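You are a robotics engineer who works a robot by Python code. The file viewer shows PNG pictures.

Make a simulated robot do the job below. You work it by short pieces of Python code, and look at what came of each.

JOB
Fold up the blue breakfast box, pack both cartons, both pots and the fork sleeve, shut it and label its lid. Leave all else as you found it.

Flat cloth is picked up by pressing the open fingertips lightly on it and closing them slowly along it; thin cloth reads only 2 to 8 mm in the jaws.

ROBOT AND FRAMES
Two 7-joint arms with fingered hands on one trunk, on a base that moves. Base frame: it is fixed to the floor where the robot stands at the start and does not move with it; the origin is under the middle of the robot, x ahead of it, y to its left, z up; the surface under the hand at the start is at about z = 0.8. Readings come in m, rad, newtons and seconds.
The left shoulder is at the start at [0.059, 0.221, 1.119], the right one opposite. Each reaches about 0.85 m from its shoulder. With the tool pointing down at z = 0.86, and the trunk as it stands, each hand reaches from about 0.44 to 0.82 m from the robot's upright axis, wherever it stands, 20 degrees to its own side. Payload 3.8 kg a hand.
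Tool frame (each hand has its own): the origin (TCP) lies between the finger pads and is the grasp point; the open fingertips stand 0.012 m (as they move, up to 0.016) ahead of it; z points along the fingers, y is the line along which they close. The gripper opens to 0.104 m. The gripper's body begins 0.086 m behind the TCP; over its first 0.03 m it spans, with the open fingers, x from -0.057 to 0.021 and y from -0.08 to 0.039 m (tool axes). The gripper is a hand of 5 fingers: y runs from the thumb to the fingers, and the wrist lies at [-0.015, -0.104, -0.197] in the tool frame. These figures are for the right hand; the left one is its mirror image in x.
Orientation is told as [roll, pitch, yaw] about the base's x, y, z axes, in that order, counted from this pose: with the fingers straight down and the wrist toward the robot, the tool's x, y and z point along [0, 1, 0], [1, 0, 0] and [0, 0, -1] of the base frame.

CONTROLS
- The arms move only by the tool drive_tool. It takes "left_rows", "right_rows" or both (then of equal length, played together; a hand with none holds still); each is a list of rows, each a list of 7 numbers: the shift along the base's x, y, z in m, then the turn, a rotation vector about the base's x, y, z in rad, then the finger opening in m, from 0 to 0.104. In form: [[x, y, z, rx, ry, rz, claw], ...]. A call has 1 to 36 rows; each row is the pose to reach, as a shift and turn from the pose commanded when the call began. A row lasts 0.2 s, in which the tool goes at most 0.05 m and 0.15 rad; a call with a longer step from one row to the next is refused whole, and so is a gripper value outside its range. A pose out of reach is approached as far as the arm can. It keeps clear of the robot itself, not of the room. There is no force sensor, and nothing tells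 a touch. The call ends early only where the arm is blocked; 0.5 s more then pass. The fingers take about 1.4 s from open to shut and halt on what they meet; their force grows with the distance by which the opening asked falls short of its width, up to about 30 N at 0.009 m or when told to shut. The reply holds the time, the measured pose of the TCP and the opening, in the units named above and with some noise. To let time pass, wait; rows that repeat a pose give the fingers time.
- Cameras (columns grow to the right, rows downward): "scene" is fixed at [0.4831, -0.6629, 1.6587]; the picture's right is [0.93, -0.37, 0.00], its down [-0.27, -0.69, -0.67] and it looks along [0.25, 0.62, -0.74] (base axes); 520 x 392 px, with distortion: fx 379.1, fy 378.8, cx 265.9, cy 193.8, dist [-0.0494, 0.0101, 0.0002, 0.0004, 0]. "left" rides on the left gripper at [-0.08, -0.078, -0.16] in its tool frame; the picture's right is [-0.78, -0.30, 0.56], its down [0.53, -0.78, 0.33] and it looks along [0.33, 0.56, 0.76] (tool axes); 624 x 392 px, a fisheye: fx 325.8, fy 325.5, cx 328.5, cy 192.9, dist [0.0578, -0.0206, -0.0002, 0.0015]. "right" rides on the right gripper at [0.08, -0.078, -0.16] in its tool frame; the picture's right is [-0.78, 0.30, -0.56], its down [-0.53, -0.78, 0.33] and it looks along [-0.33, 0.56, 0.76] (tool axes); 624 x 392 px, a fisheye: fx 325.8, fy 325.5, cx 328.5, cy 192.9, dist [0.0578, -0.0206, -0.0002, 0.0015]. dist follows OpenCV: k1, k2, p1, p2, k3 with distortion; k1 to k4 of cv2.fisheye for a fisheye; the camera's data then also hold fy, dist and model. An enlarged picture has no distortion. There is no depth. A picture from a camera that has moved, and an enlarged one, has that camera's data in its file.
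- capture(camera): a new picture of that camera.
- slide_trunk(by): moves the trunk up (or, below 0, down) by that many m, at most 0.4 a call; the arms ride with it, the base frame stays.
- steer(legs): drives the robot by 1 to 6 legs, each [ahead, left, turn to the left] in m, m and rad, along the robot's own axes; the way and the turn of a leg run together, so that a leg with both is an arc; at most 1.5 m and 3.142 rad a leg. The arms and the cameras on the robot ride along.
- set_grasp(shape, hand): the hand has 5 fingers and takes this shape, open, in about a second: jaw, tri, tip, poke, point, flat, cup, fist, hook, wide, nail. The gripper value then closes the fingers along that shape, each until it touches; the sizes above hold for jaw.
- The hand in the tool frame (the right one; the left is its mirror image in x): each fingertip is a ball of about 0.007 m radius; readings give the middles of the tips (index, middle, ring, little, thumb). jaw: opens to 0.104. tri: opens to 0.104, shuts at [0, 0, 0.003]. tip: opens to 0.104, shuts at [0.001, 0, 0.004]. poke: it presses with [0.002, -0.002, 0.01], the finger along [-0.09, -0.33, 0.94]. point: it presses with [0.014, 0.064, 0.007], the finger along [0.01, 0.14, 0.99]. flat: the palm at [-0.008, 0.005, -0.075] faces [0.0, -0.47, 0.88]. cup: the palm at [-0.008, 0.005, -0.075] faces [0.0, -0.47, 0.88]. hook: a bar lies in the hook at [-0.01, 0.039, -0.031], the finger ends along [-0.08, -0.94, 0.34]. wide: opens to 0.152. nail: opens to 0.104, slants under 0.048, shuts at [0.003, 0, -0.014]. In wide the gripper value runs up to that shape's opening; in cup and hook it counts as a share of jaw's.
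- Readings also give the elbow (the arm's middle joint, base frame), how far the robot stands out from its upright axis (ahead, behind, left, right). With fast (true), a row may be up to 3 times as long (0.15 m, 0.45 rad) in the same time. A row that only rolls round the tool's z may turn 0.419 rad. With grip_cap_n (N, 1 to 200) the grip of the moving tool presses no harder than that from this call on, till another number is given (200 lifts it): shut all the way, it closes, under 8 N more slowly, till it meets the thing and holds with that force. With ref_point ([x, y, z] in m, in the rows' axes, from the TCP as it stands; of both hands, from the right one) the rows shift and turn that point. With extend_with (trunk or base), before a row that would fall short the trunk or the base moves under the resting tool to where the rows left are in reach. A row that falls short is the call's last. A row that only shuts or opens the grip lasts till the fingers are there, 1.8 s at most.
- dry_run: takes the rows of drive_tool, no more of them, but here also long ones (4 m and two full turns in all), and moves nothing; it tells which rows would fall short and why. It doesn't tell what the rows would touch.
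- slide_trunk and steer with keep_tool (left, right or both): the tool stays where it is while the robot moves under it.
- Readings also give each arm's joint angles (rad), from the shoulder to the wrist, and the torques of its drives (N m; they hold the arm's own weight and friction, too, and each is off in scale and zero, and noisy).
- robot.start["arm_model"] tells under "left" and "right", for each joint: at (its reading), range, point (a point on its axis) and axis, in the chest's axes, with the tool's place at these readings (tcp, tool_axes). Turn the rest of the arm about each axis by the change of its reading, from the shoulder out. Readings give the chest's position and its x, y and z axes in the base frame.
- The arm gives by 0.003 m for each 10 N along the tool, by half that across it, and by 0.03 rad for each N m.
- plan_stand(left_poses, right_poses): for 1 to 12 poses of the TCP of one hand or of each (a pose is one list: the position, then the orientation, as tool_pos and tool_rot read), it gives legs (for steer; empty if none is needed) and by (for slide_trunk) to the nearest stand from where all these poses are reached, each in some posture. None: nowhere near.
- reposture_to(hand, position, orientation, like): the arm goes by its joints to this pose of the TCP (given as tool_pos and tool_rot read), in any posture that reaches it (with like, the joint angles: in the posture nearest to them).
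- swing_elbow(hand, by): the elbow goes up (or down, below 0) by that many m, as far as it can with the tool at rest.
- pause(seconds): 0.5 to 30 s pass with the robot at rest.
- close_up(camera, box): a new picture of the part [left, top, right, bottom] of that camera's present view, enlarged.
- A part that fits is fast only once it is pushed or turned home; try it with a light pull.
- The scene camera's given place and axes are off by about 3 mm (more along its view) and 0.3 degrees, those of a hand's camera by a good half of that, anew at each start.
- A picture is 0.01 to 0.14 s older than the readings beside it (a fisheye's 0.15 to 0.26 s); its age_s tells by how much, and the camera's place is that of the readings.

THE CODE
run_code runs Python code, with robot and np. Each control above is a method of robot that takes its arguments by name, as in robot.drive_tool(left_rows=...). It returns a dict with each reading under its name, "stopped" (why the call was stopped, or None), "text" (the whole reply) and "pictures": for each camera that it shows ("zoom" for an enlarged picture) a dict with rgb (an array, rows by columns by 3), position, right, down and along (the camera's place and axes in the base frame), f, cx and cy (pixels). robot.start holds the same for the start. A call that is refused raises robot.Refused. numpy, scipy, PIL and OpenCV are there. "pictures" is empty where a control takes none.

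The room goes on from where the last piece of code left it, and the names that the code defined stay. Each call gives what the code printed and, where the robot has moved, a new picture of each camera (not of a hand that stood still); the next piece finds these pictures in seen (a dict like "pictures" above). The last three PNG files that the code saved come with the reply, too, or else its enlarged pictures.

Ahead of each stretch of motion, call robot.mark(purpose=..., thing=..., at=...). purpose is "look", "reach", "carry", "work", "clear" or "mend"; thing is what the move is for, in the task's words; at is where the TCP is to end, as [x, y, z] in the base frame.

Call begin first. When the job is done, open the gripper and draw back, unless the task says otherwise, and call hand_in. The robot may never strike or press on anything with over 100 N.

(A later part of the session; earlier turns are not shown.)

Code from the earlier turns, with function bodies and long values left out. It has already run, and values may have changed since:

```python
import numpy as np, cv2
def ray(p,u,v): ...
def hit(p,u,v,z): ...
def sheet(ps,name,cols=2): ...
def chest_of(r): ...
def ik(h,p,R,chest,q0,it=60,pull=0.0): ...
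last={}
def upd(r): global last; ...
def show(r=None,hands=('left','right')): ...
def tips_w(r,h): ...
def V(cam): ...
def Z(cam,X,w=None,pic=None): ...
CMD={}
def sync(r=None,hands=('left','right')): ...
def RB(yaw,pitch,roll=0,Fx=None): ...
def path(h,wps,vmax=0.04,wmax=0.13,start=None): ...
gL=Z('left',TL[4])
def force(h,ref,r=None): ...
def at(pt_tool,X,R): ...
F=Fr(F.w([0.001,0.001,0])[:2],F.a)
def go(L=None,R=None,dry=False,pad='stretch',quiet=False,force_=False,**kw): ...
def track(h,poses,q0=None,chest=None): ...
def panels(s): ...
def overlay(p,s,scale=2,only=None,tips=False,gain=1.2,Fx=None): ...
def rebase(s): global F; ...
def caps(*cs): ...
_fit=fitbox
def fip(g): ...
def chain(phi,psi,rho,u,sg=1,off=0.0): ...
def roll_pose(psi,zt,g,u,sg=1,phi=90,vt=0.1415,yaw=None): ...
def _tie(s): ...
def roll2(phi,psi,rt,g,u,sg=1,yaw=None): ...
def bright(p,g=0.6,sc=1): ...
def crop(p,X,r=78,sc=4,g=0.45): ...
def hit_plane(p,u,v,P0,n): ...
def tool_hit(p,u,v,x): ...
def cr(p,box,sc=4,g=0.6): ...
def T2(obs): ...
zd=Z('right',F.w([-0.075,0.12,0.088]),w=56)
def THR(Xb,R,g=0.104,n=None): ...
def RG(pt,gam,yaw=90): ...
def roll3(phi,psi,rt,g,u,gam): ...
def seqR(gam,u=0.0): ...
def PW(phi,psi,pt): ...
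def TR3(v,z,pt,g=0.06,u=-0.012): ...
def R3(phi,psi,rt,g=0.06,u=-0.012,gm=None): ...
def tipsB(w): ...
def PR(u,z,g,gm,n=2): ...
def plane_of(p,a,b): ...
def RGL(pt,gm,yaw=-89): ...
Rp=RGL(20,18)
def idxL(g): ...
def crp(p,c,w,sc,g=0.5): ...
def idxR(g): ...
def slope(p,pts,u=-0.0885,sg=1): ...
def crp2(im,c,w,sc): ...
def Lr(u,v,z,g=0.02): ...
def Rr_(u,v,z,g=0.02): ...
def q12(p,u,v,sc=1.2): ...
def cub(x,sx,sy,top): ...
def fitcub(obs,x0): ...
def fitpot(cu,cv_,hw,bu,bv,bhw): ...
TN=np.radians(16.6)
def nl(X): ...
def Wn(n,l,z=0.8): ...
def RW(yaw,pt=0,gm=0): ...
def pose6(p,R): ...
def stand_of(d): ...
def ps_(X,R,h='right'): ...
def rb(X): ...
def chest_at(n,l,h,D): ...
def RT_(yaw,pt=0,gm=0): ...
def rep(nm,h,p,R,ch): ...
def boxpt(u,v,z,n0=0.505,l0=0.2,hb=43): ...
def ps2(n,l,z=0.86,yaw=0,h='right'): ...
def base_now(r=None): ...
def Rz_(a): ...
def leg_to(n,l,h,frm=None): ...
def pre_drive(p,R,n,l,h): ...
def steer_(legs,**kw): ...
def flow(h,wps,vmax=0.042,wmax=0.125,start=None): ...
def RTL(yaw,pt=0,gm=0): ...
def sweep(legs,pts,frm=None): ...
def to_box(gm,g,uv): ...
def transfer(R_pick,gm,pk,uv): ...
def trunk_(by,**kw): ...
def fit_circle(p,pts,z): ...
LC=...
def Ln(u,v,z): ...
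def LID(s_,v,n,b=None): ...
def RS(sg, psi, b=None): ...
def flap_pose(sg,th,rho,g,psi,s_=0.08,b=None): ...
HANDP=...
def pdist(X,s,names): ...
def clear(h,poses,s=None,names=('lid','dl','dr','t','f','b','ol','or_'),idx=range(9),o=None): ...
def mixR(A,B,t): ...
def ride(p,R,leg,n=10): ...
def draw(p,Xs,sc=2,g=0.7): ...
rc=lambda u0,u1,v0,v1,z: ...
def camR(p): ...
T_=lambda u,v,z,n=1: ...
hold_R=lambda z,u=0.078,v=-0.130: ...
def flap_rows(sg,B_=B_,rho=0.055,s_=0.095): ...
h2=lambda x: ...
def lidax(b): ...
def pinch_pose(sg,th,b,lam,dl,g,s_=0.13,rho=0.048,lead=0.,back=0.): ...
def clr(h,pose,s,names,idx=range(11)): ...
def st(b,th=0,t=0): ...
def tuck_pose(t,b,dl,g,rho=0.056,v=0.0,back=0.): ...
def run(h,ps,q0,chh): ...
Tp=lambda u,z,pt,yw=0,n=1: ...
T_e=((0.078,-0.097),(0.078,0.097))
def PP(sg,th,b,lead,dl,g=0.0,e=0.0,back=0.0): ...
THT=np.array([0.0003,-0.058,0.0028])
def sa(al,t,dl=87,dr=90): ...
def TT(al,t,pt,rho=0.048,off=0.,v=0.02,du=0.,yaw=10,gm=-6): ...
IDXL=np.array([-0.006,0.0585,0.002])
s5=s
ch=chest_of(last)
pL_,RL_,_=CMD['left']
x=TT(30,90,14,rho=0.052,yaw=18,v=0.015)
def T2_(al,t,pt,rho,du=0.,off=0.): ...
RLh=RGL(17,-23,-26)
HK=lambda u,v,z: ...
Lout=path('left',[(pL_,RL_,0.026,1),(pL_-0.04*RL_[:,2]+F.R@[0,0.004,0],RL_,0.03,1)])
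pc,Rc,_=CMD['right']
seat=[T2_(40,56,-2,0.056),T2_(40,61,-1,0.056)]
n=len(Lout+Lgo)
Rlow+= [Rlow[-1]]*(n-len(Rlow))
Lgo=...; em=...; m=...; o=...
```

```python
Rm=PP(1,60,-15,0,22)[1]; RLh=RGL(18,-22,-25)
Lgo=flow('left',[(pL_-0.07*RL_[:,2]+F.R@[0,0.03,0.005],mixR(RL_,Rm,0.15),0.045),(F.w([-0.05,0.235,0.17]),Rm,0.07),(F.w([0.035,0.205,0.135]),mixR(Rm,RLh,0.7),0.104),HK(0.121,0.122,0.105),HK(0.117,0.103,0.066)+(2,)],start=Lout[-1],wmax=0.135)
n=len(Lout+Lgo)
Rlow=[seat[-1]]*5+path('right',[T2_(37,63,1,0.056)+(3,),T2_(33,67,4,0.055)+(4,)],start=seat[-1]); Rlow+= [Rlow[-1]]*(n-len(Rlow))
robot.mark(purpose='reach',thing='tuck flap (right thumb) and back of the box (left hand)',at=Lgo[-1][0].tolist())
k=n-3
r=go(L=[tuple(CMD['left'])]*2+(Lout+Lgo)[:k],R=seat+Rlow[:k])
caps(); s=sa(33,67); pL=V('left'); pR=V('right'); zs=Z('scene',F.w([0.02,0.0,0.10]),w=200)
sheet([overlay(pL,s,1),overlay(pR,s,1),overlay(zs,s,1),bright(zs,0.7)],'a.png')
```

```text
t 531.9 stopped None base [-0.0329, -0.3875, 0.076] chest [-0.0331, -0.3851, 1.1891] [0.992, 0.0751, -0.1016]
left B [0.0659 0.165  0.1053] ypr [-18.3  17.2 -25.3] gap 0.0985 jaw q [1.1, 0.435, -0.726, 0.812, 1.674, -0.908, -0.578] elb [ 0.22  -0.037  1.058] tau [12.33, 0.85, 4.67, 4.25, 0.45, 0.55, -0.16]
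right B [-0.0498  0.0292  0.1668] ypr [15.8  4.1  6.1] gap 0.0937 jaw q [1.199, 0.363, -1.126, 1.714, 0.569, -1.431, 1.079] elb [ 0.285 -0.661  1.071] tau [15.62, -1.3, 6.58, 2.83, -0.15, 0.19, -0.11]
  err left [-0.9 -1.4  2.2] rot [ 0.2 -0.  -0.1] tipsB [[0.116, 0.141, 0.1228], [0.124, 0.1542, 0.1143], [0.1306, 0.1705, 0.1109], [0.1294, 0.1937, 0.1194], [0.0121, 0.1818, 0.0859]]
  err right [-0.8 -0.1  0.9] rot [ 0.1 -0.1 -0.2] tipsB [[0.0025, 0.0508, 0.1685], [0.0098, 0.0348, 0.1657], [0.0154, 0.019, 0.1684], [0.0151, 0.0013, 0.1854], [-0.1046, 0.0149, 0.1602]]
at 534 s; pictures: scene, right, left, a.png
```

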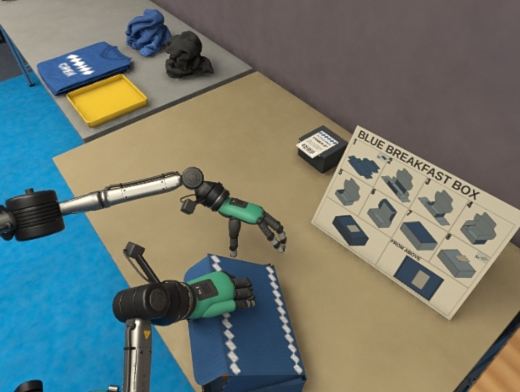

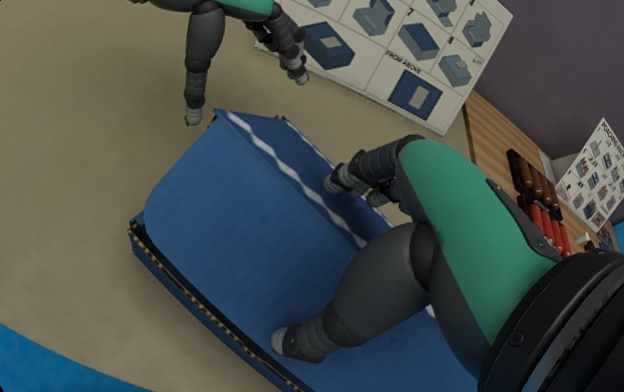

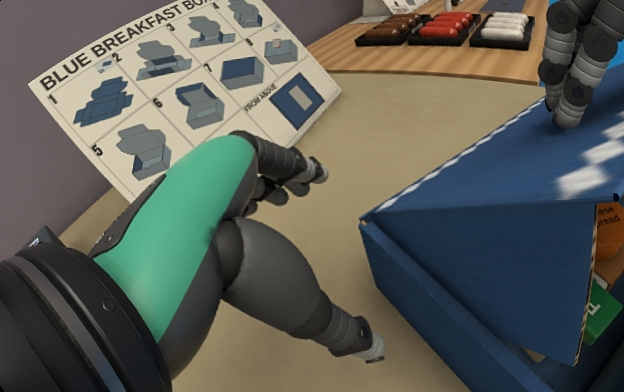

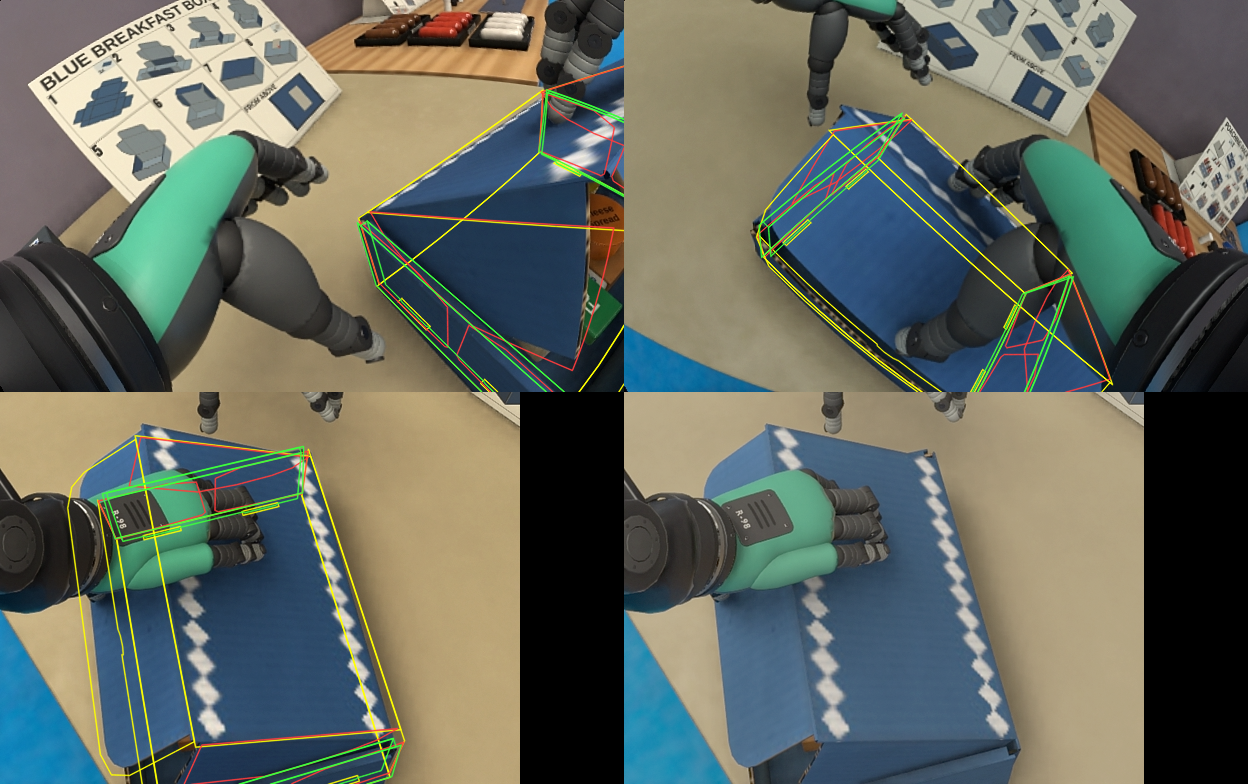

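```python
pts=[(pL,361,218,'b',0.084,0.1305),(pL,376,286,'ol',0,-0.093),(pL,578,363,'dl',0.148,0.075),(pL,596,203,'dl',0.175,0),(pR,216,109,'lid',0.18,0.1235),(pR,283,117,'b',0.084,0.1305),(pR,129,231,'f',0.0822,-0.1305),(zs,142,426-392,'lid',0.18,0.1235),(zs,307,452-392,'b',0.084,0.1305),(zs,199,743-392,'lid',0.18,-0.1235),(zs,395,749-392,'b',0.084,-0.1305)]
lines=[(pR,165,262,'t')+T_e,(pR,240,337,'t')+T_e,(zs,94,630-392,'t')+T_e,(zs,103,725-392,'t')+T_e,(pR,250,348,'f',(0.0822,-0.13),(0.0822,0.13))]
s=_fit(sa(37,78),['du','dv','yaw','lid','dl','t','f'],pts,lines)
P=panels(s); print([round(float(np.linalg.norm(np.cross(F.w((P[k][0]@[a,b,0,1])[:3])-p['position'],ray(p,u,v)))*1000),1) for p,u,v,k,a,b in pts])
sheet([overlay(pL,s,1),overlay(pR,s,1),overlay(zs,s,1)],'a.png'); s6=s
print('alpha',180-s['b']-s['lid'],[nl(F.w((P['base'][0]@[a,b,0,1])[:3])).round(3) for a,b in P['base'][1]])
print([(np.linalg.inv(P['t'][0])@np.r_[F.b(x),1])[:3].round(4).tolist() for x in tips_w(last,'right')[[4]]],[(np.linalg.inv(P['lid'][0])@np.r_[F.b(x),1])[:3].round(4).tolist() for x in tips_w(last,'right')[:3]])
```

```text
{'du': np.float64(-0.0036), 'dv': np.float64(0.0001), 'yaw': np.float64(-1.3), 'lid': np.float64(56.6), 'dl': np.float64(87.1), 't': np.float64(75.3), 'f': np.float64(85.1)} rms mm 1.17
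[1.0, 2.6, 0.3, 3.5, 1.4, 1.6, 1.2, 1.7, 1.3, 2.8, 2.6]
alpha 36.92472493318962 [array([ 0.3  , -0.577]), array([ 0.467, -0.652]), array([ 0.576, -0.409]), array([ 0.409, -0.334])]
[[0.0628, 0.0125, -0.0077]] [[0.1235, 0.0508, -0.0116], [0.1156, 0.035, -0.014], [0.1125, 0.0194, -0.0197]]
at 534 s; pictures: a.png
```

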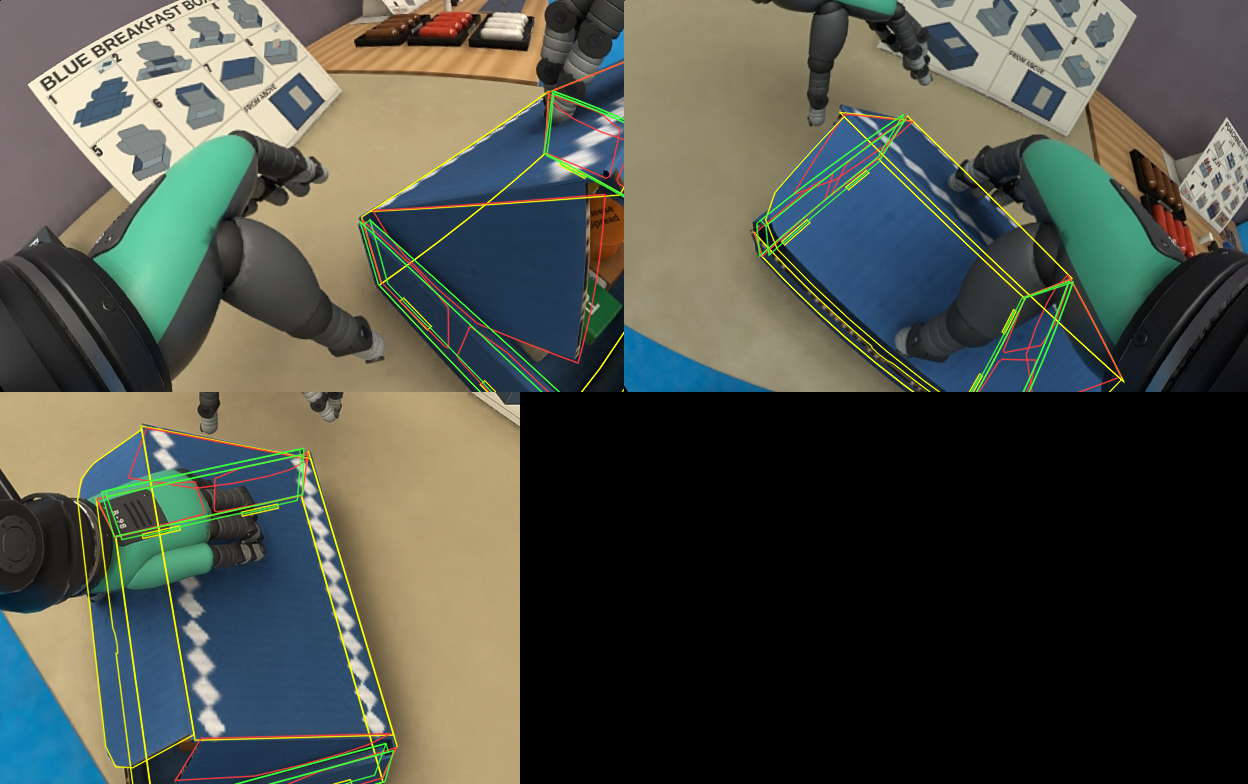

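```python
BS=rebase(s6)
from scipy.optimize import brentq
def TF(al,t,g,rho,du=0.,fo=0.0078,yaw=14,gm=-5,v=0.013):
    a=np.radians(al); d=np.radians(t-al); gg=min(g,0.097)
    X=np.array([0.0966-0.18*np.cos(a)+du,v,0.085+0.18*np.sin(a)])+rho*np.array([-np.cos(d),0,-np.sin(d)])+0.008*np.array([-np.sin(d),0,np.cos(d)])
    th=np.array([0,-gg/2-0.008,0.0025]); ix=np.array([0.006,gg/2+0.0075,0.003])
    def f(pt):
        R=RG(pt,gm,yaw); I=X+F.R.T@R@(ix-th); return (I-[0.0966,0,0.085])@[np.sin(a),0,np.cos(a)]-fo
    pt=brentq(f,-20,70); R=RG(pt,gm,yaw); return (at(th,F.w(X),R),R,g),pt
TQ=[(35.5,77,0.094,0.060,0.0),(33.5,83,0.089,0.058,0.002),(31.5,90,0.084,0.056,0.005),(29.5,98,0.079,0.054,0.008),(27.5,106,0.075,0.052,0.011)]
Rw=[]
for q in TQ:
    x,pt=TF(*q); Rw.append(x); print(q,round(pt,1),F.b(x[0]).round(3),clr('right',x,sa(*q[:2]),('t','lid'),idx=[7,8]))
RLh=CMD['left'][1]; RLh=RGL(18,-22,-24)
pl=flow('left',[HK(0.119,0.112,0.088),HK(0.114,0.102,0.066)+(2,)])
robot.mark(purpose='reach',thing='back of the box (left hand as a stop)',at=pl[-1][0].tolist())
r=go(L=pl); ref=last
robot.mark(purpose='work',thing='tuck flap of the lid',at=Rw[-1][0].tolist())
r=go(R=path('right',Rw)); print(force('right',ref),force('left',ref),F.b(tips_w(r,'left'))[[0,1,4]].round(4))
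caps(); s=sa(28,104); pL=V('left'); pR=V('right'); zs=Z('scene',F.w([0.0,0.0,0.10]),w=200)
sheet([overlay(pL,s,1),overlay(pR,s,1),overlay(zs,s,1),bright(zs,0.7)],'a.png')
```

```text
(35.5, 77, 0.094, 0.06, 0.0) 2.3 [-0.047  0.026  0.16 ] (28, 7)
(33.5, 83, 0.089, 0.058, 0.002) 5.5 [-0.045  0.025  0.153] (25, 7)
(31.5, 90, 0.084, 0.056, 0.005) 8.1 [-0.04   0.025  0.145] (20, 7)
(29.5, 98, 0.079, 0.054, 0.008) 10.3 [-0.034  0.024  0.137] (14, 7)
(27.5, 106, 0.075, 0.052, 0.011) 11.4 [-0.027  0.023  0.13 ] (6, 7)
t 536.9 stopped None base [-0.0329, -0.3875, 0.076] chest [-0.0347, -0.3851, 1.1899] [0.992, 0.0749, -0.1012]
left B [0.0654 0.1286 0.0509] ypr [-24.   18.2 -22. ] gap 0.0991 jaw q [1.079, 0.302, -0.702, 0.639, 1.693, -0.901, -0.833] elb [ 0.233 -0.074  1.044] tau [11.06, -0.62, 3.07, 3.67, 0.3, -0.37, -0.31]
  err left [-0.4 -1.7  3.4] rot [-0.1 -0.1 -0. ] tipsB [[0.114, 0.0998, 0.0691], [0.1221, 0.1126, 0.0613], [0.13, 0.1285, 0.0588], [0.1305, 0.1512, 0.0685], [0.0139, 0.1507, 0.0306]]
t 539.1 stopped None base [-0.0329, -0.3875, 0.076] chest [-0.0349, -0.3854, 1.1899] [0.9921, 0.0749, -0.101]
right B [-0.0314  0.0237  0.1307] ypr [13.9 11.3  5.2] gap 0.0925 jaw q [1.129, 0.389, -1.197, 1.724, 0.354, -1.34, 1.187] elb [ 0.273 -0.669  1.053] tau [14.87, 0.22, 6.61, 1.67, -0.68, 0.08, -0.07]
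  err right [-4.   0.2  0.5] rot [ 0.1  0.1 -0. ] tipsB [[0.0158, 0.0421, 0.1356], [0.022, 0.0264, 0.1363], [0.0218, 0.0086, 0.1381], [0.0228, -0.0078, 0.1511], [-0.0789, 0.013, 0.1168]]
[-2.8 -0.4  3.3] [ 2.6 -0.9 -0.4] [[0.1125 0.1    0.0675]
 [0.1217 0.1121 0.0601]
 [0.0135 0.1501 0.0296]]
at 539 s; pictures: scene, right, left, a.png
```

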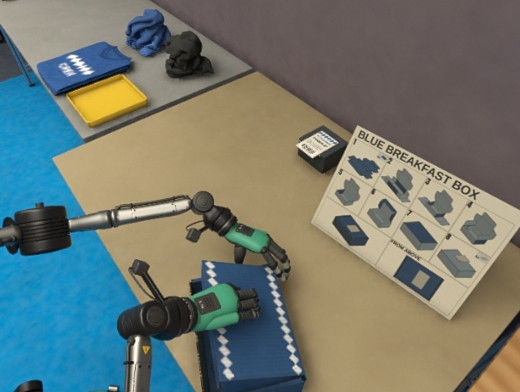

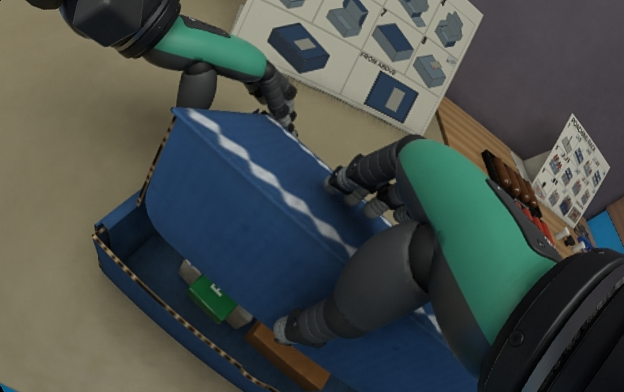

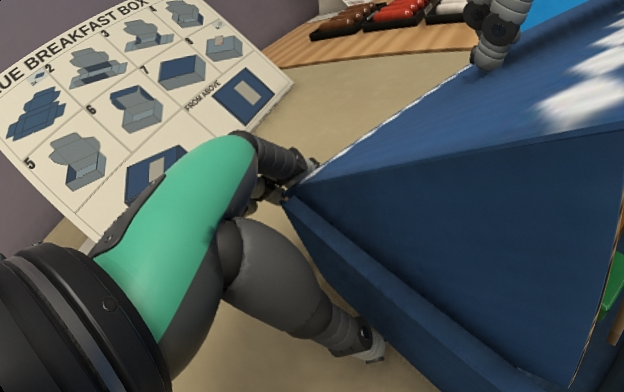

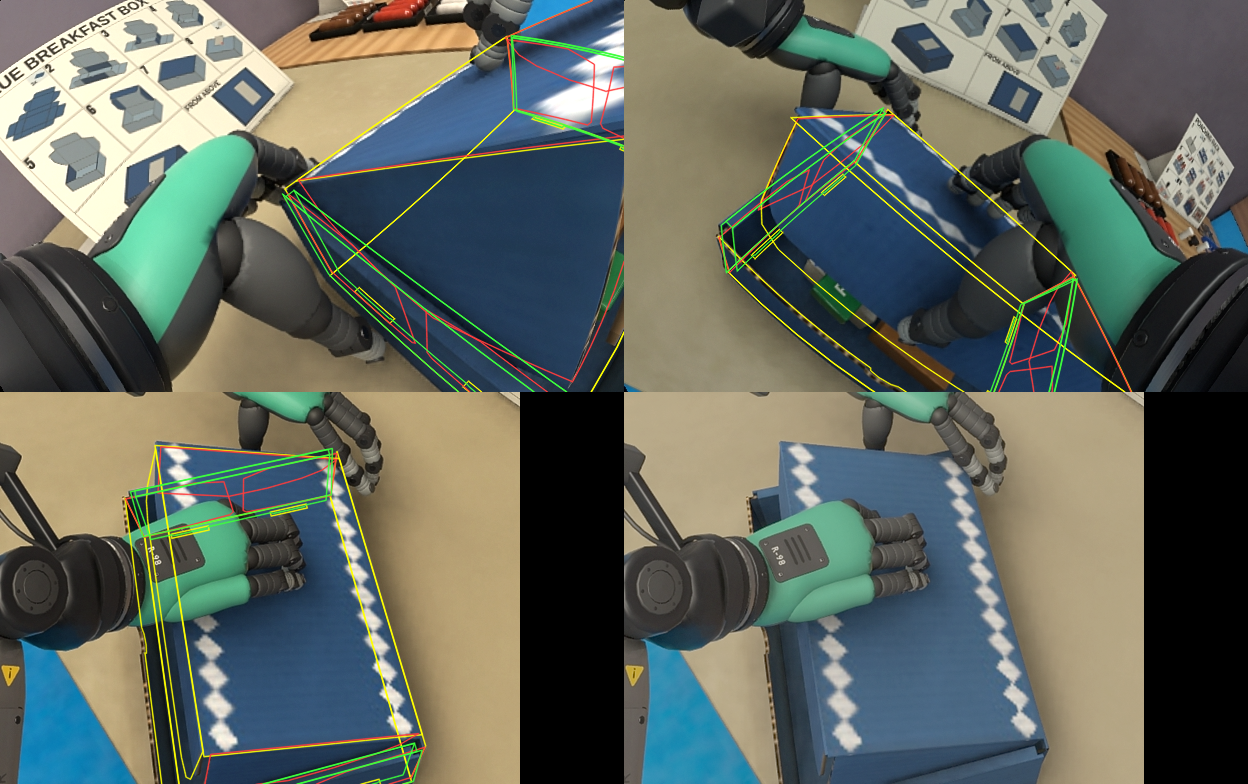

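```python
print('fork end',F.b(hit(pR,190,292,F.w([0,0,0.046])[2])).round(3),F.b(hit(pR,221,321,F.w([0,0,0.046])[2])).round(3))
pc,Rc,gc=CMD['right']
st1=path('right',[(pc+F.R@[-0.0045,0,-0.010],Rc,0.075,2),(pc+F.R@[-0.010,0,-0.020],Rc,0.075,2)])
robot.mark(purpose='work',thing='lid (tuck into the box)',at=st1[-1][0].tolist())
r=go(R=st1); print(force('right',ref),force('left',ref))
caps(); s=sa(19,104); pL=V('left'); pR=V('right'); zs=Z('scene',F.w([0.0,0.0,0.10]),w=200)
sheet([overlay(pL,s,1),overlay(pR,s,1),overlay(zs,s,1),bright(pR,0.6)],'a.png')
```

```text
fork end [-0.069  0.066  0.046] [-0.071  0.036  0.046]
t 540.4 stopped None base [-0.033, -0.3875, 0.076] chest [-0.0351, -0.3851, 1.1905] [0.9921, 0.075, -0.1006]
right B [-0.0403  0.0236  0.1131] ypr [13.7 12.3  5.2] gap 0.0913 jaw q [1.089, 0.396, -1.22, 1.74, 0.295, -1.325, 1.222] elb [ 0.268 -0.67   1.039] tau [13.37, -0.41, 5.65, 1.81, -0.06, 0.05, -0.08]
  err right [-2.9  0.1  2.9] rot [ 0.4 -0.8 -0.3] tipsB [[0.0108, 0.0431, 0.1206], [0.0144, 0.026, 0.1188], [0.0127, 0.0083, 0.1212], [0.0135, -0.0082, 0.1343], [-0.0865, 0.0125, 0.0994]]
[-0.9 -0.9  5.2] [-1.5 -0.7 -1.5]
at 541 s; pictures: scene, right, left, a.png
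```

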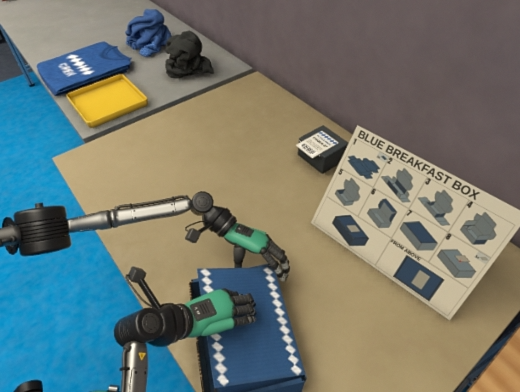

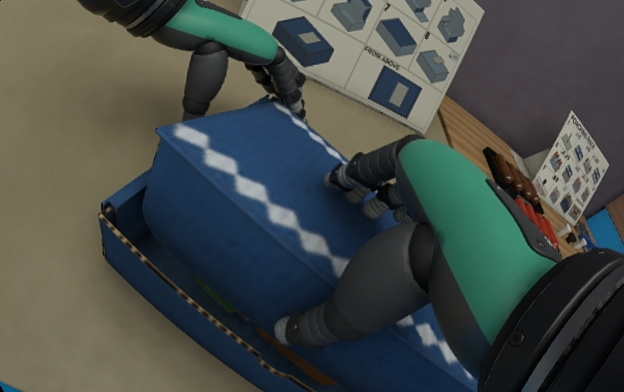

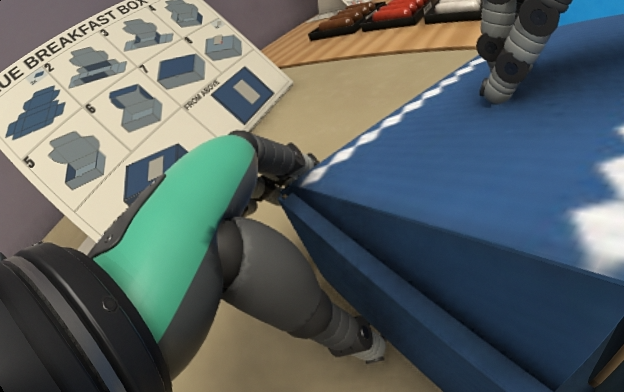

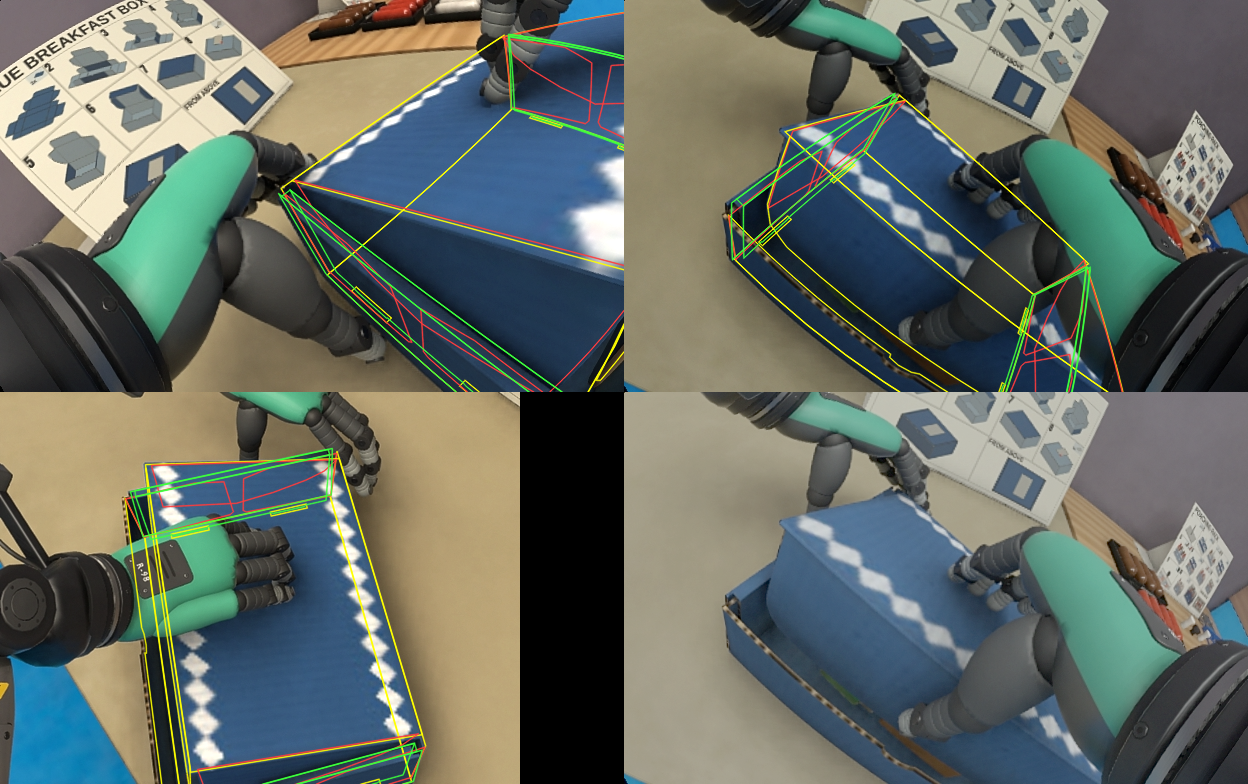

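```python
IDXR=np.array([0.006,0.058,0.003])
def IP(u,z,pt,g=0.104,n=1,v=0.043): R=RG(pt,-4,12); return (at(IDXR,F.w([u,v,z]),R),R,g,n)
st2=path('right',[IP(0.012,0.1165,4,n=1),IP(0.011,0.113,-3,n=1),IP(0.007,0.098,-8,n=3),IP(0.006,0.082,-9,n=3)])
print([F.b(x[0]+x[1]@THT).round(3).tolist() for x in st2])
robot.mark(purpose='work',thing='lid (press it shut)',at=st2[-1][0].tolist())
r=go(R=st2); print(force('right',ref),force('left',ref))
caps(); s=sa(0,86); pL=V('left'); pR=V('right'); zs=Z('scene',F.w([0.0,0.0,0.07]),w=200)
sheet([overlay(pL,s,1),overlay(pR,s,1),overlay(zs,s,1),bright(pR,0.6)],'a.png')
```

```text
[[-0.096, 0.012, 0.102], [-0.1, 0.013, 0.108], [-0.101, 0.013, 0.119], [-0.102, 0.013, 0.117], [-0.103, 0.013, 0.116], [-0.104, 0.014, 0.114], [-0.104, 0.014, 0.109], [-0.105, 0.014, 0.105], [-0.105, 0.014, 0.1]]
t 542.8 stopped None base [-0.033, -0.3876, 0.076] chest [-0.0359, -0.3852, 1.1887] [0.9922, 0.0748, -0.0997]
right B [-0.0488  0.0241  0.1042] ypr [11.6 -7.   3.6] gap 0.1018 jaw q [1.162, 0.264, -1.145, 1.499, 0.62, -1.478, 1.073] elb [ 0.286 -0.634  1.055] tau [8.68, -0.62, 1.33, 0.54, 0.69, -0.12, 0.01]
  err right [-0.5 -1.  10.6] rot [ 0.  -2.  -0.3] tipsB [[0.0024, 0.0414, 0.0932], [0.0107, 0.0255, 0.0934], [0.0146, 0.0084, 0.0956], [0.0139, -0.0073, 0.1119], [-0.1071, 0.0119, 0.1091]]
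[ 0.2 -3.1 15.7] [-2.2 -0.8 -1.9]
at 543 s; pictures: scene, right, a.png
```

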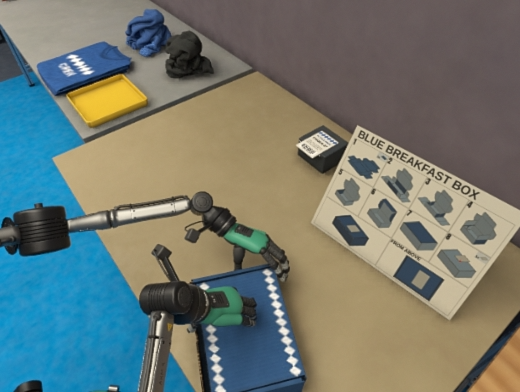

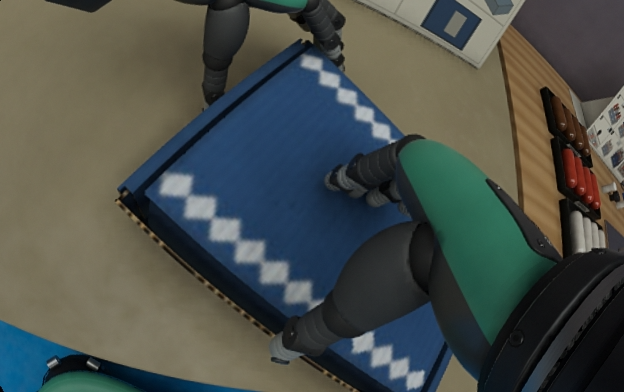

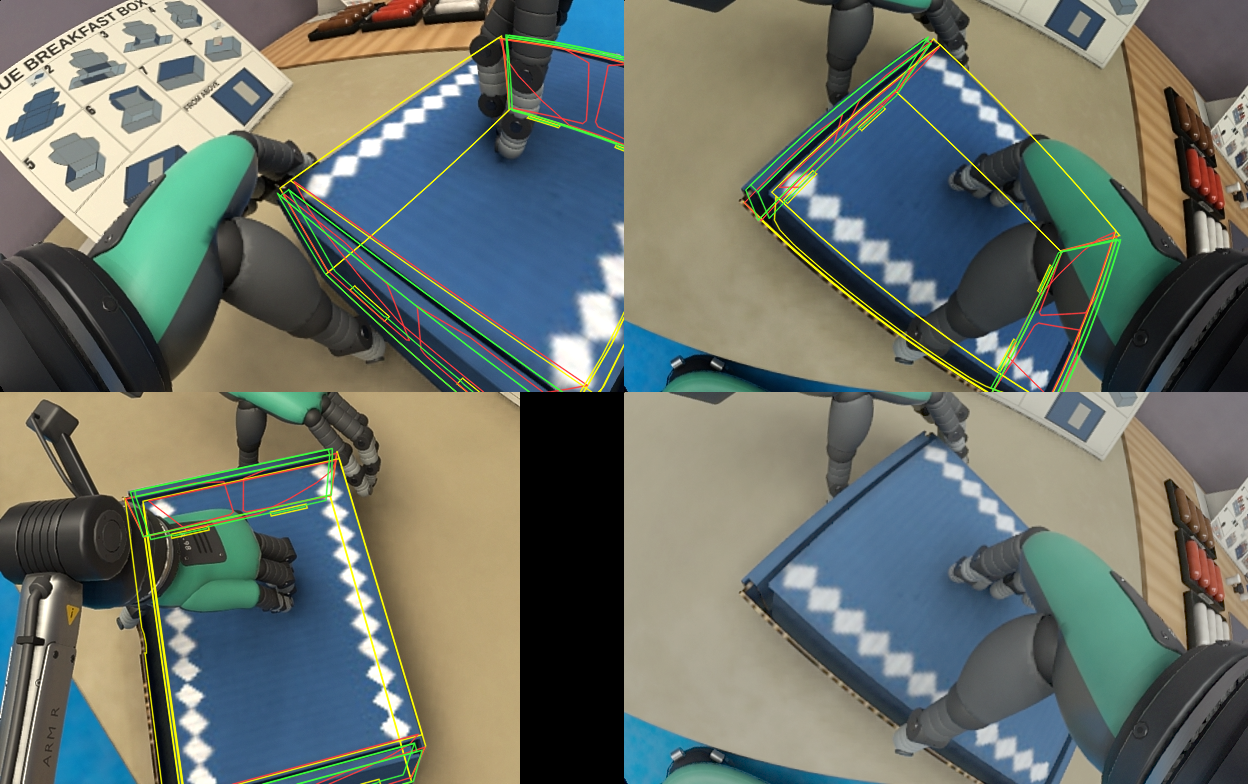

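```python
print(np.round([np.r_[nl(c),c[2]] for c in LC],4) if not isinstance(LC,dict) else LC); TZ=F.w([0,0,0])[2]; print(TZ)
zd=Z('scene',Wn(0.96,-0.155,0.86),w=70); sheet([bright(zd,0.7,2)],'a.png',cols=1)
gL=(Wn(0.922,-0.156,0.873),RTL(0,55,0)); plc=(F.w([-0.04,0,0.108]),RB(0,50))
Rp=RG(5,-10,60); prs=(at(IDXR,F.w([0.04,0.0,0.093]),Rp),Rp)
o=robot.plan_stand(left_poses=[pose6(*gL),pose6(*plc)],right_poses=[pose6(*prs)]); print(o['text'][:400] if isinstance(o,dict) else o)
for n_,l_,h_,D in ((0.06,-0.33,-25,-0.06),(0.06,-0.25,-33,0),(0.05,-0.2,-38,0),(0.05,-0.2,-38,-0.05),(0.03,-0.15,-45,0),(0.06,-0.15,-45,0)):
    chh=chest_at(n_,l_,h_,D); print((n_,l_,h_,D))
    rep(' grasp','left',*gL,chh); rep(' place','left',*plc,chh); rep(' press','right',*prs,chh)
```

```text
Traceback (most recent call last):
  File "code279", line 1, in <module>
    print(np.round([np.r_[nl(c),c[2]] for c in LC],4) if not isinstance(LC,dict) else LC); TZ=F.w([0,0,0])[2]; print(TZ)
                          ~~^^^
  File "code174", line 2, in nl
    def nl(X): X=np.asarray(X)[...,:2]; return np.stack([X@Nn,X@Nl],-1)
                 ~~~~~~~~~~^^^
ValueError: setting an array element with a sequence. The requested array has an inhomogeneous shape after 1 dimensions. The detected shape was (2,) + inhomogeneous part.
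at 543 s; pictures: none, as the robot has not moved
```

```python
print(LC); TZ=F.w([0,0,0])[2]; print(TZ)
zd=Z('scene',Wn(0.96,-0.155,0.86),w=70); sheet([bright(zd,0.7,2)],'a.png',cols=1)
gL=(Wn(0.922,-0.156,0.873),RTL(0,55,0)); plc=(F.w([-0.04,0,0.108]),RB(0,50))
Rp=RG(5,-10,60); prs=(at(IDXR,F.w([0.04,0.0,0.093]),Rp),Rp)
o=robot.plan_stand(left_poses=[pose6(*gL),pose6(*plc)],right_poses=[pose6(*prs)]); print({k:v for k,v in o.items() if k!='pictures'} if isinstance(o,dict) else o)
for n_,l_,h_,D in ((0.06,-0.33,-25,-0.06),(0.06,-0.25,-33,0),(0.05,-0.2,-38,0),(0.05,-0.2,-38,-0.05),(0.03,-0.15,-45,0),(0.06,-0.15,-45,0)):
    chh=chest_at(n_,l_,h_,D); print((n_,l_,h_,D))
    rep(' grasp','left',*gL,chh); rep(' place','left',*plc,chh); rep(' press','right',*prs,chh)
```

```text
[(array([0.90759537, 0.14781772, 0.87326685]), array([0., 0.])), (array([1.01628074, 0.1812809 , 0.87606031]), array([0.0004, 0.0004])), (array([1.03864897, 0.10767751, 0.87606701]), array([0.0001, 0.0001]))]
0.8
{'stopped': None, 'text': 'legs: [[0.15, 0.15, 0.0], [0.0, 0.0, -0.524]]\nby: -0.1', 'legs': [[0.15, 0.15, 0.0], [0.0, 0.0, -0.524]], 'by': -0.1}
(0.06, -0.33, -25, -0.06)
 grasp ok m=0.82 [ 0.56  0.42  0.16  1.24 -0.72 -0.19  1.03] elb [ 0.37 -0.1 ] 0.89 wr [ 0.7  -0.14] 0.9
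 place ok m=0.08 [-0.15  0.3  -1.02  2.43 -1.39 -1.08  1.04] elb [ 0.17 -0.07] 0.84 wr [ 0.21 -0.37] 0.95
 press ok m=0.41 [ 0.64  0.53 -0.46  2.11  1.14 -1.48 -0.12] elb [ 0.09 -0.74] 0.9 wr [ 0.36 -0.66] 1.07
(0.06, -0.25, -33, 0)
 grasp ok m=0.98 [ 0.48  0.58 -0.17  1.07 -1.31 -0.46  1.94] elb [ 0.4  -0.02] 0.97 wr [ 0.7  -0.14] 0.9
 place ok m=0.44 [-0.04  0.18 -0.99  2.08 -1.42 -1.18  1.25] elb [ 0.21 -0.05] 0.89 wr [ 0.21 -0.37] 0.95
 press ok m=0.79 [ 0.87  0.67 -0.86  1.72  1.45 -1.17 -0.44] elb [ 0.04 -0.7 ] 1.02 wr [ 0.36 -0.66] 1.07
(0.05, -0.2, -38, 0)
 grasp ok m=1.01 [ 0.49  0.6  -0.19  1.06 -1.24 -0.54  1.91] elb [0.41 0.  ] 0.97 wr [ 0.7  -0.14] 0.9
 place ok m=0.55 [ 0.19  0.18 -1.06  1.96 -1.29 -1.37  1.28] elb [ 0.27 -0.05] 0.9 wr [ 0.21 -0.37] 0.95
 press ok m=0.91 [ 1.14  0.62 -1.14  1.46  1.69 -1.09 -0.63] elb [ 0.03 -0.66] 1.07 wr [ 0.36 -0.66] 1.07
(0.05, -0.2, -38, -0.05)
 grasp ok m=0.90 [ 0.45  0.5   0.11  1.31 -1.   -0.45  1.42] elb [ 0.4  -0.01] 0.89 wr [ 0.7  -0.14] 0.9
 place ok m=0.41 [ 0.14  0.09 -0.99  2.11 -1.35 -1.31  1.08] elb [ 0.24 -0.07] 0.84 wr [ 0.21 -0.37] 0.95
 press ok m=0.91 [ 1.33  0.7  -1.21  1.59  1.77 -1.1  -0.52] elb [ 0.03 -0.68] 1.05 wr [ 0.36 -0.66] 1.07
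(0.03, -0.15, -45, 0)
 grasp ok m=0.96 [ 0.49  0.62 -0.12  0.99 -1.25 -0.58  1.91] elb [0.42 0.01] 0.97 wr [ 0.7  -0.14] 0.9
 place ok m=0.48 [ 0.18  0.08 -0.88  1.86 -1.32 -1.3   1.27] elb [ 0.25 -0.05] 0.89 wr [ 0.21 -0.37] 0.95
 press ok m=0.74 [ 1.45  0.37 -1.54  1.01  2.12 -1.05 -0.95] elb [ 0.05 -0.59] 1.12 wr [ 0.36 -0.66] 1.07
(0.06, -0.15, -45, 0)
 grasp ok m=0.99 [ 0.35  0.59 -0.03  1.18 -1.19 -0.61  1.79] elb [0.42 0.03] 0.96 wr [ 0.7  -0.14] 0.9
 place ok m=0.45 [ 0.15  0.05 -0.94  1.85 -1.38 -1.35  1.27] elb [ 0.26 -0.05] 0.89 wr [ 0.21 -0.37] 0.95
 press ok m=0.76 [ 1.16  0.42 -1.05  1.18  1.68 -1.25 -0.82] elb [ 0.04 -0.58] 1.06 wr [ 0.36 -0.66] 1.07
at 543 s; pictures: scene, a.png
```

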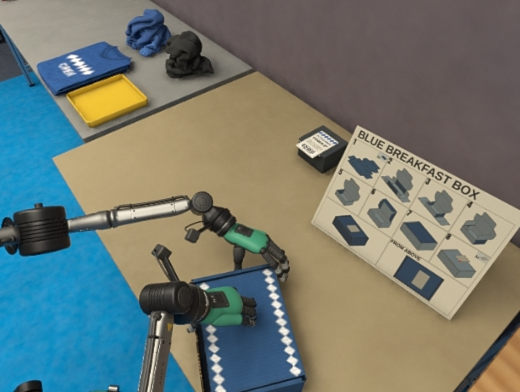

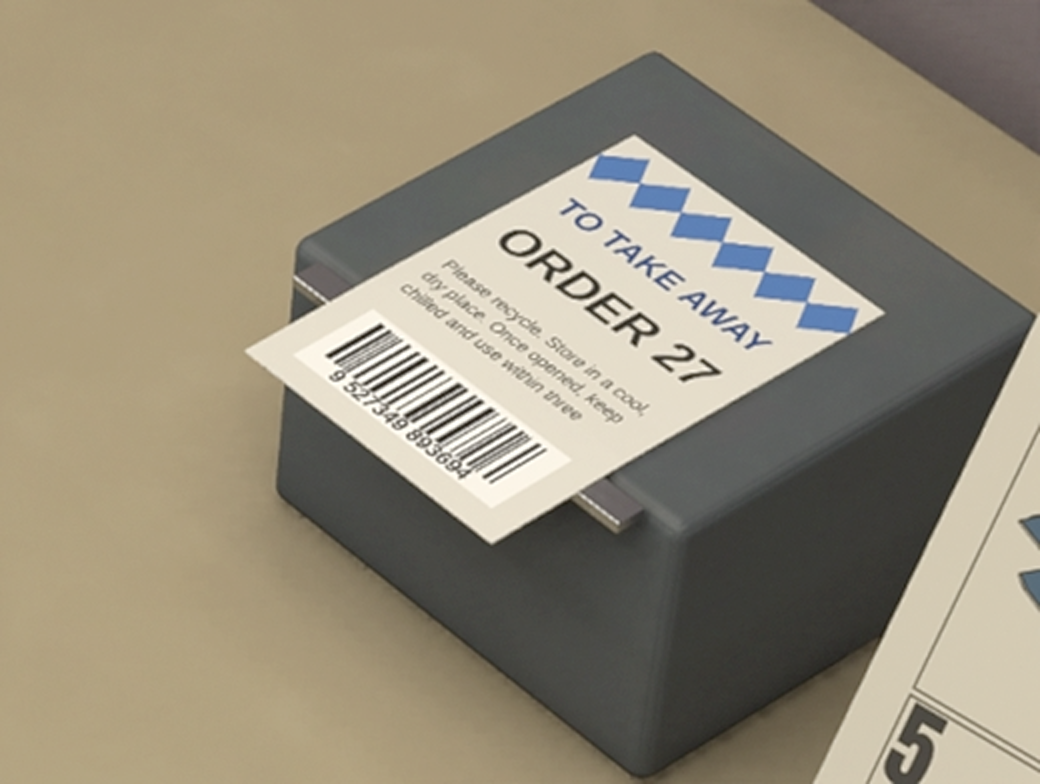

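```python
pc,Rc,_=CMD['right']; pL_,RL_,_=CMD['left']
Rw_=RG(3,-8,35); waitR=(F.w([-0.05,-0.22,0.17]),Rw_,0.104)
pr_=flow('right',[(pc+[0,0,0.035],Rc,0.104,1.5),(F.w([-0.05,-0.06,0.165]),mixR(Rc,Rw_,0.4),0.104),waitR])
RgL=RTL(0,52,0); waitL=(Wn(0.62,-0.19,0.96),RgL,0.05)
pl=flow('left',[(pL_+F.R@[0.006,0.025,0.035],RL_,0.104,1.5),(Wn(0.59,-0.28,0.94),mixR(RL_,RgL,0.5),0.08),waitL])
for h,x in (('left',pl),('right',pr_)):
    m,em,o=track(h,x); print(h,len(x),round(m,2),round(em,4),o[-1][0].round(2)); print(clear(h,x,s=sa(0,86),names=('lid','ol','or_','b','f')))
if go(L=pl,R=pr_,dry=True):
    upd(robot.pause(seconds=3))
    robot.mark(purpose='clear',thing='shut box',at=waitR[0].tolist())
    r=go(L=pl,R=pr_)
    caps(); pL=V('left'); pR=V('right'); zs=Z('scene',F.w([0.0,0.0,0.07]),w=180); zR=Z('right',F.w([-0.02,-0.02,0.08]),w=300)
    sheet([bright(zs,0.7),overlay(zs,sa(0,86),1,only=('lid','f','sl','sr')),bright(zR,0.6),overlay(zR,sa(0,86),1,only=('lid','f','sl','sr'))],'a.png')
```

```text
left 12 0.5 0.0 [ 0.47  0.27 -0.06  1.49 -0.42 -0.39  0.67]
16(0) 24(0) 42(0) 65(0) 86(6) 104(6) 121(6) 133(7) 127(7) 120(7) 113(7) 105(7)
right 8 0.5 0.0 [ 1.02  1.22 -0.92  2.01  1.29 -0.98  0.38]
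12(0) 32(0) 54(0) 65(0) 69(0) 73(0) 76(0) 90(0)
dry 12 rows: every row is in reach
t 549.5 stopped None base [-0.0329, -0.3875, 0.076] chest [-0.0342, -0.3837, 1.1899] [0.992, 0.0749, -0.1012]
left B [0.0409 0.3492 0.1608] ypr [24.4 52.3 -0.2] gap 0.0497 jaw q [0.464, 0.284, -0.066, 1.511, -0.44, -0.4, 0.707] elb [ 0.112 -0.073  0.932] tau [9.14, 1.25, 2.77, 6.61, -0.42, 0.94, -0.15]
right B [-0.0539 -0.2187  0.1684] ypr [34.9  3.   8. ] gap 0.1028 jaw q [0.871, 1.182, -0.754, 2.032, 1.239, -1.035, 0.374] elb [ 0.146 -0.856  1.108] tau [12.33, 3.38, 8.44, 1.69, -0.11, 0.56, -0.05]
  err left [-1.1 -1.6  0.8] rot [-0.  -0.3  0. ] tipsB [[0.0646, 0.3533, 0.1836], [0.0571, 0.3693, 0.1837], [0.0476, 0.383, 0.187], [0.0349, 0.3924, 0.1953], [0.0253, 0.3423, 0.1337]]
  err right [-3.9  1.3 -1.6] rot [-0.  -0.  -0.1] tipsB [[-0.013, -0.1817, 0.1674], [0.0011, -0.1932, 0.1661], [0.011, -0.2076, 0.168], [0.015, -0.2247, 0.1821], [-0.1027, -0.2527, 0.1629]]
at 550 s; pictures: scene, right, left, a.png
```

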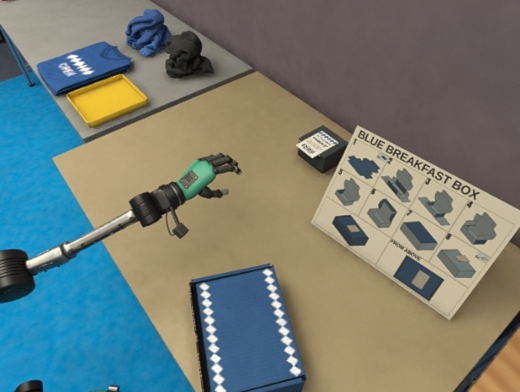

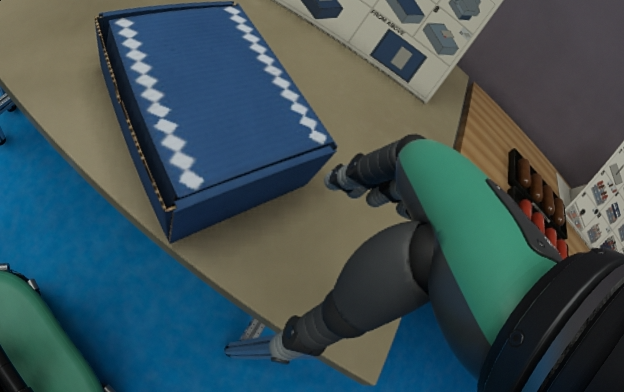

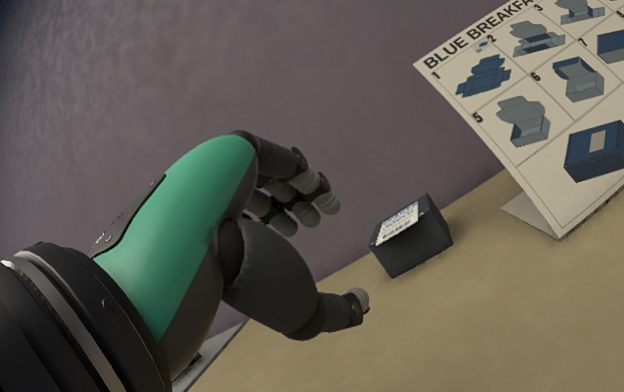

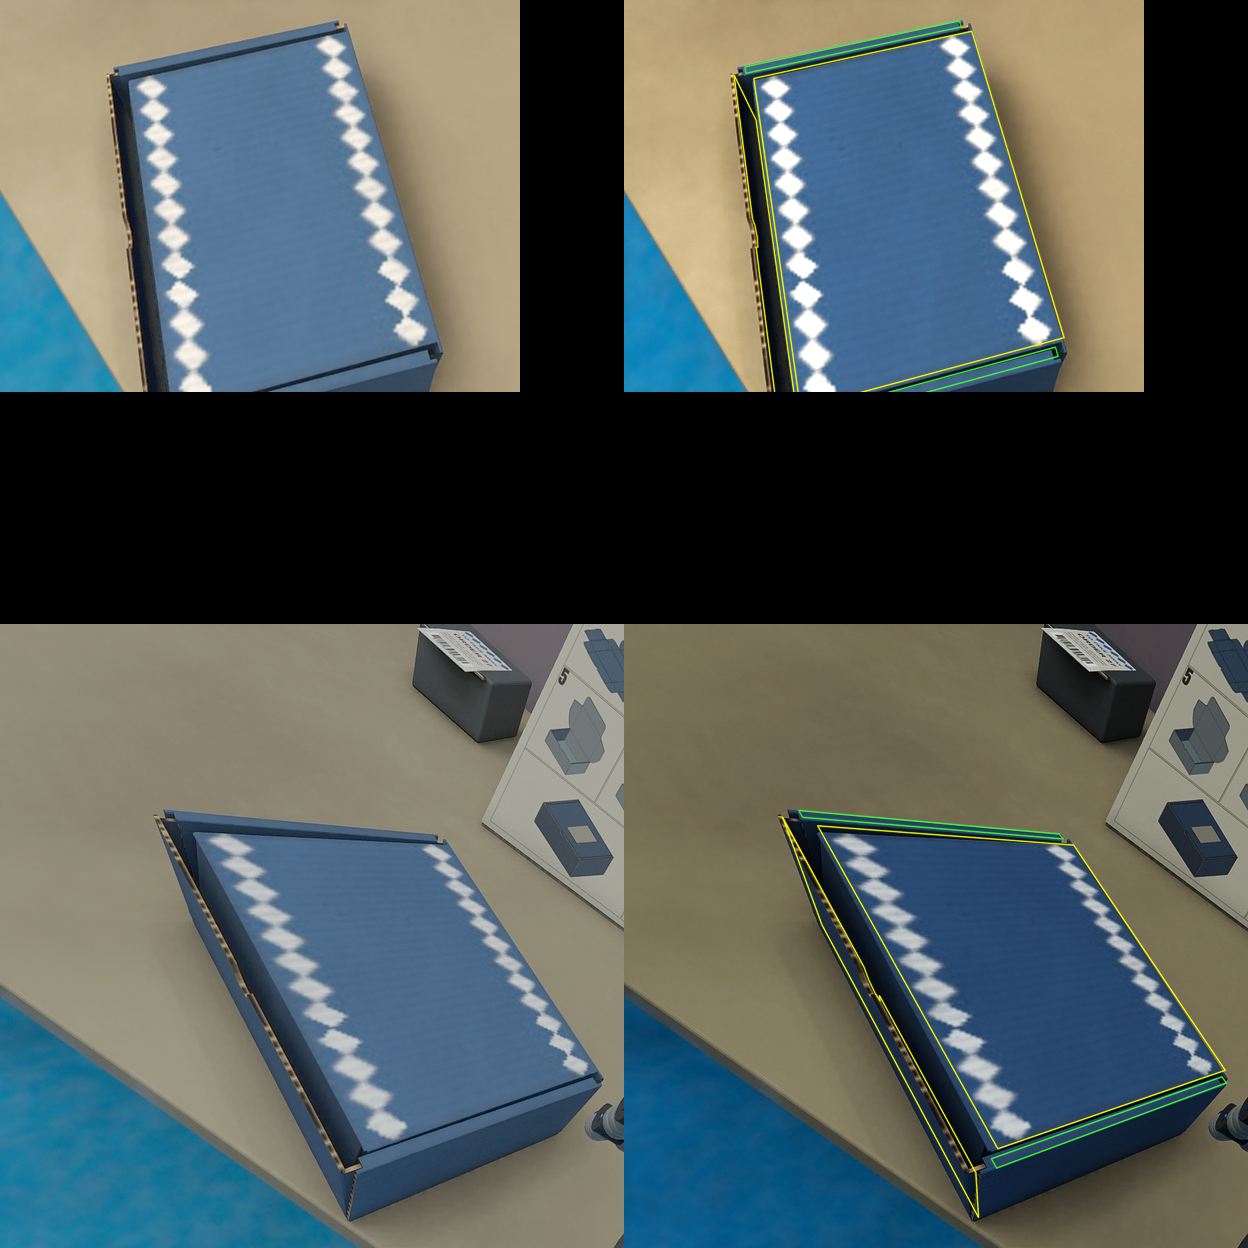

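```python
leg=leg_to(0.04,-0.21,-40); print(leg)
robot.mark(purpose='reach',thing='label',at=Wn(0.922,-0.156,0.873).tolist())
r=upd(robot.steer(legs=[leg],keep_tool='both')); print(r['stopped'],r['text'][:120]); show(r)
P_,a_=base_now(); print(nl(P_),np.degrees(a_-TN))
for h in CMD: print(h,(1000*(np.array(r[h+'_tool_pos'])-CMD[h][0])).round(1))
sync(r); caps()
zl=Z('left',Wn(0.95,-0.155,0.86),w=110); zd=Z('scene',Wn(0.96,-0.155,0.86),w=70)
sheet([bright(zl,0.6,2)],'a.png',cols=1)
```

```text
[0.09766722057333459, 0.21879890019327886, -0.4844070449666731]
None t: 555.3
left_tool_pos: [0.6511, -0.0083, 0.9609]
left_tool_rot: [0.0, -0.907, 0.276]
left_finger_gap: 0.0497
left_shape
t 555.3 stopped None base [0.0982, -0.1842, -0.425] chest [0.0981, -0.1833, 1.1908] [0.9077, -0.4073, -0.101]
left B [0.0451 0.3479 0.1609] ypr [23.4 52.   0. ] gap 0.0497 jaw q [-0.335, -0.105, 0.154, 2.382, -1.002, -0.623, 0.88] elb [0.125 0.018 0.912] tau [2.41, 0.07, 0.16, 6.35, -0.52, 0.73, -0.17]
right B [-0.0563 -0.2187  0.1688] ypr [34.   2.9  8.1] gap 0.1028 jaw q [0.955, 1.045, -0.778, 1.827, 1.587, -1.148, -0.262] elb [ 0.069 -0.68   1.093] tau [14.05, 3.28, 8.37, 1.89, 0.25, 0.51, -0.03]
[ 0.04148348 -0.20457762] -40.95070629305999
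left [ 2.7 -3.3  0.9]
right [-6.1  2.1 -1.2]
at 555 s; pictures: scene, right, left, a.png
```

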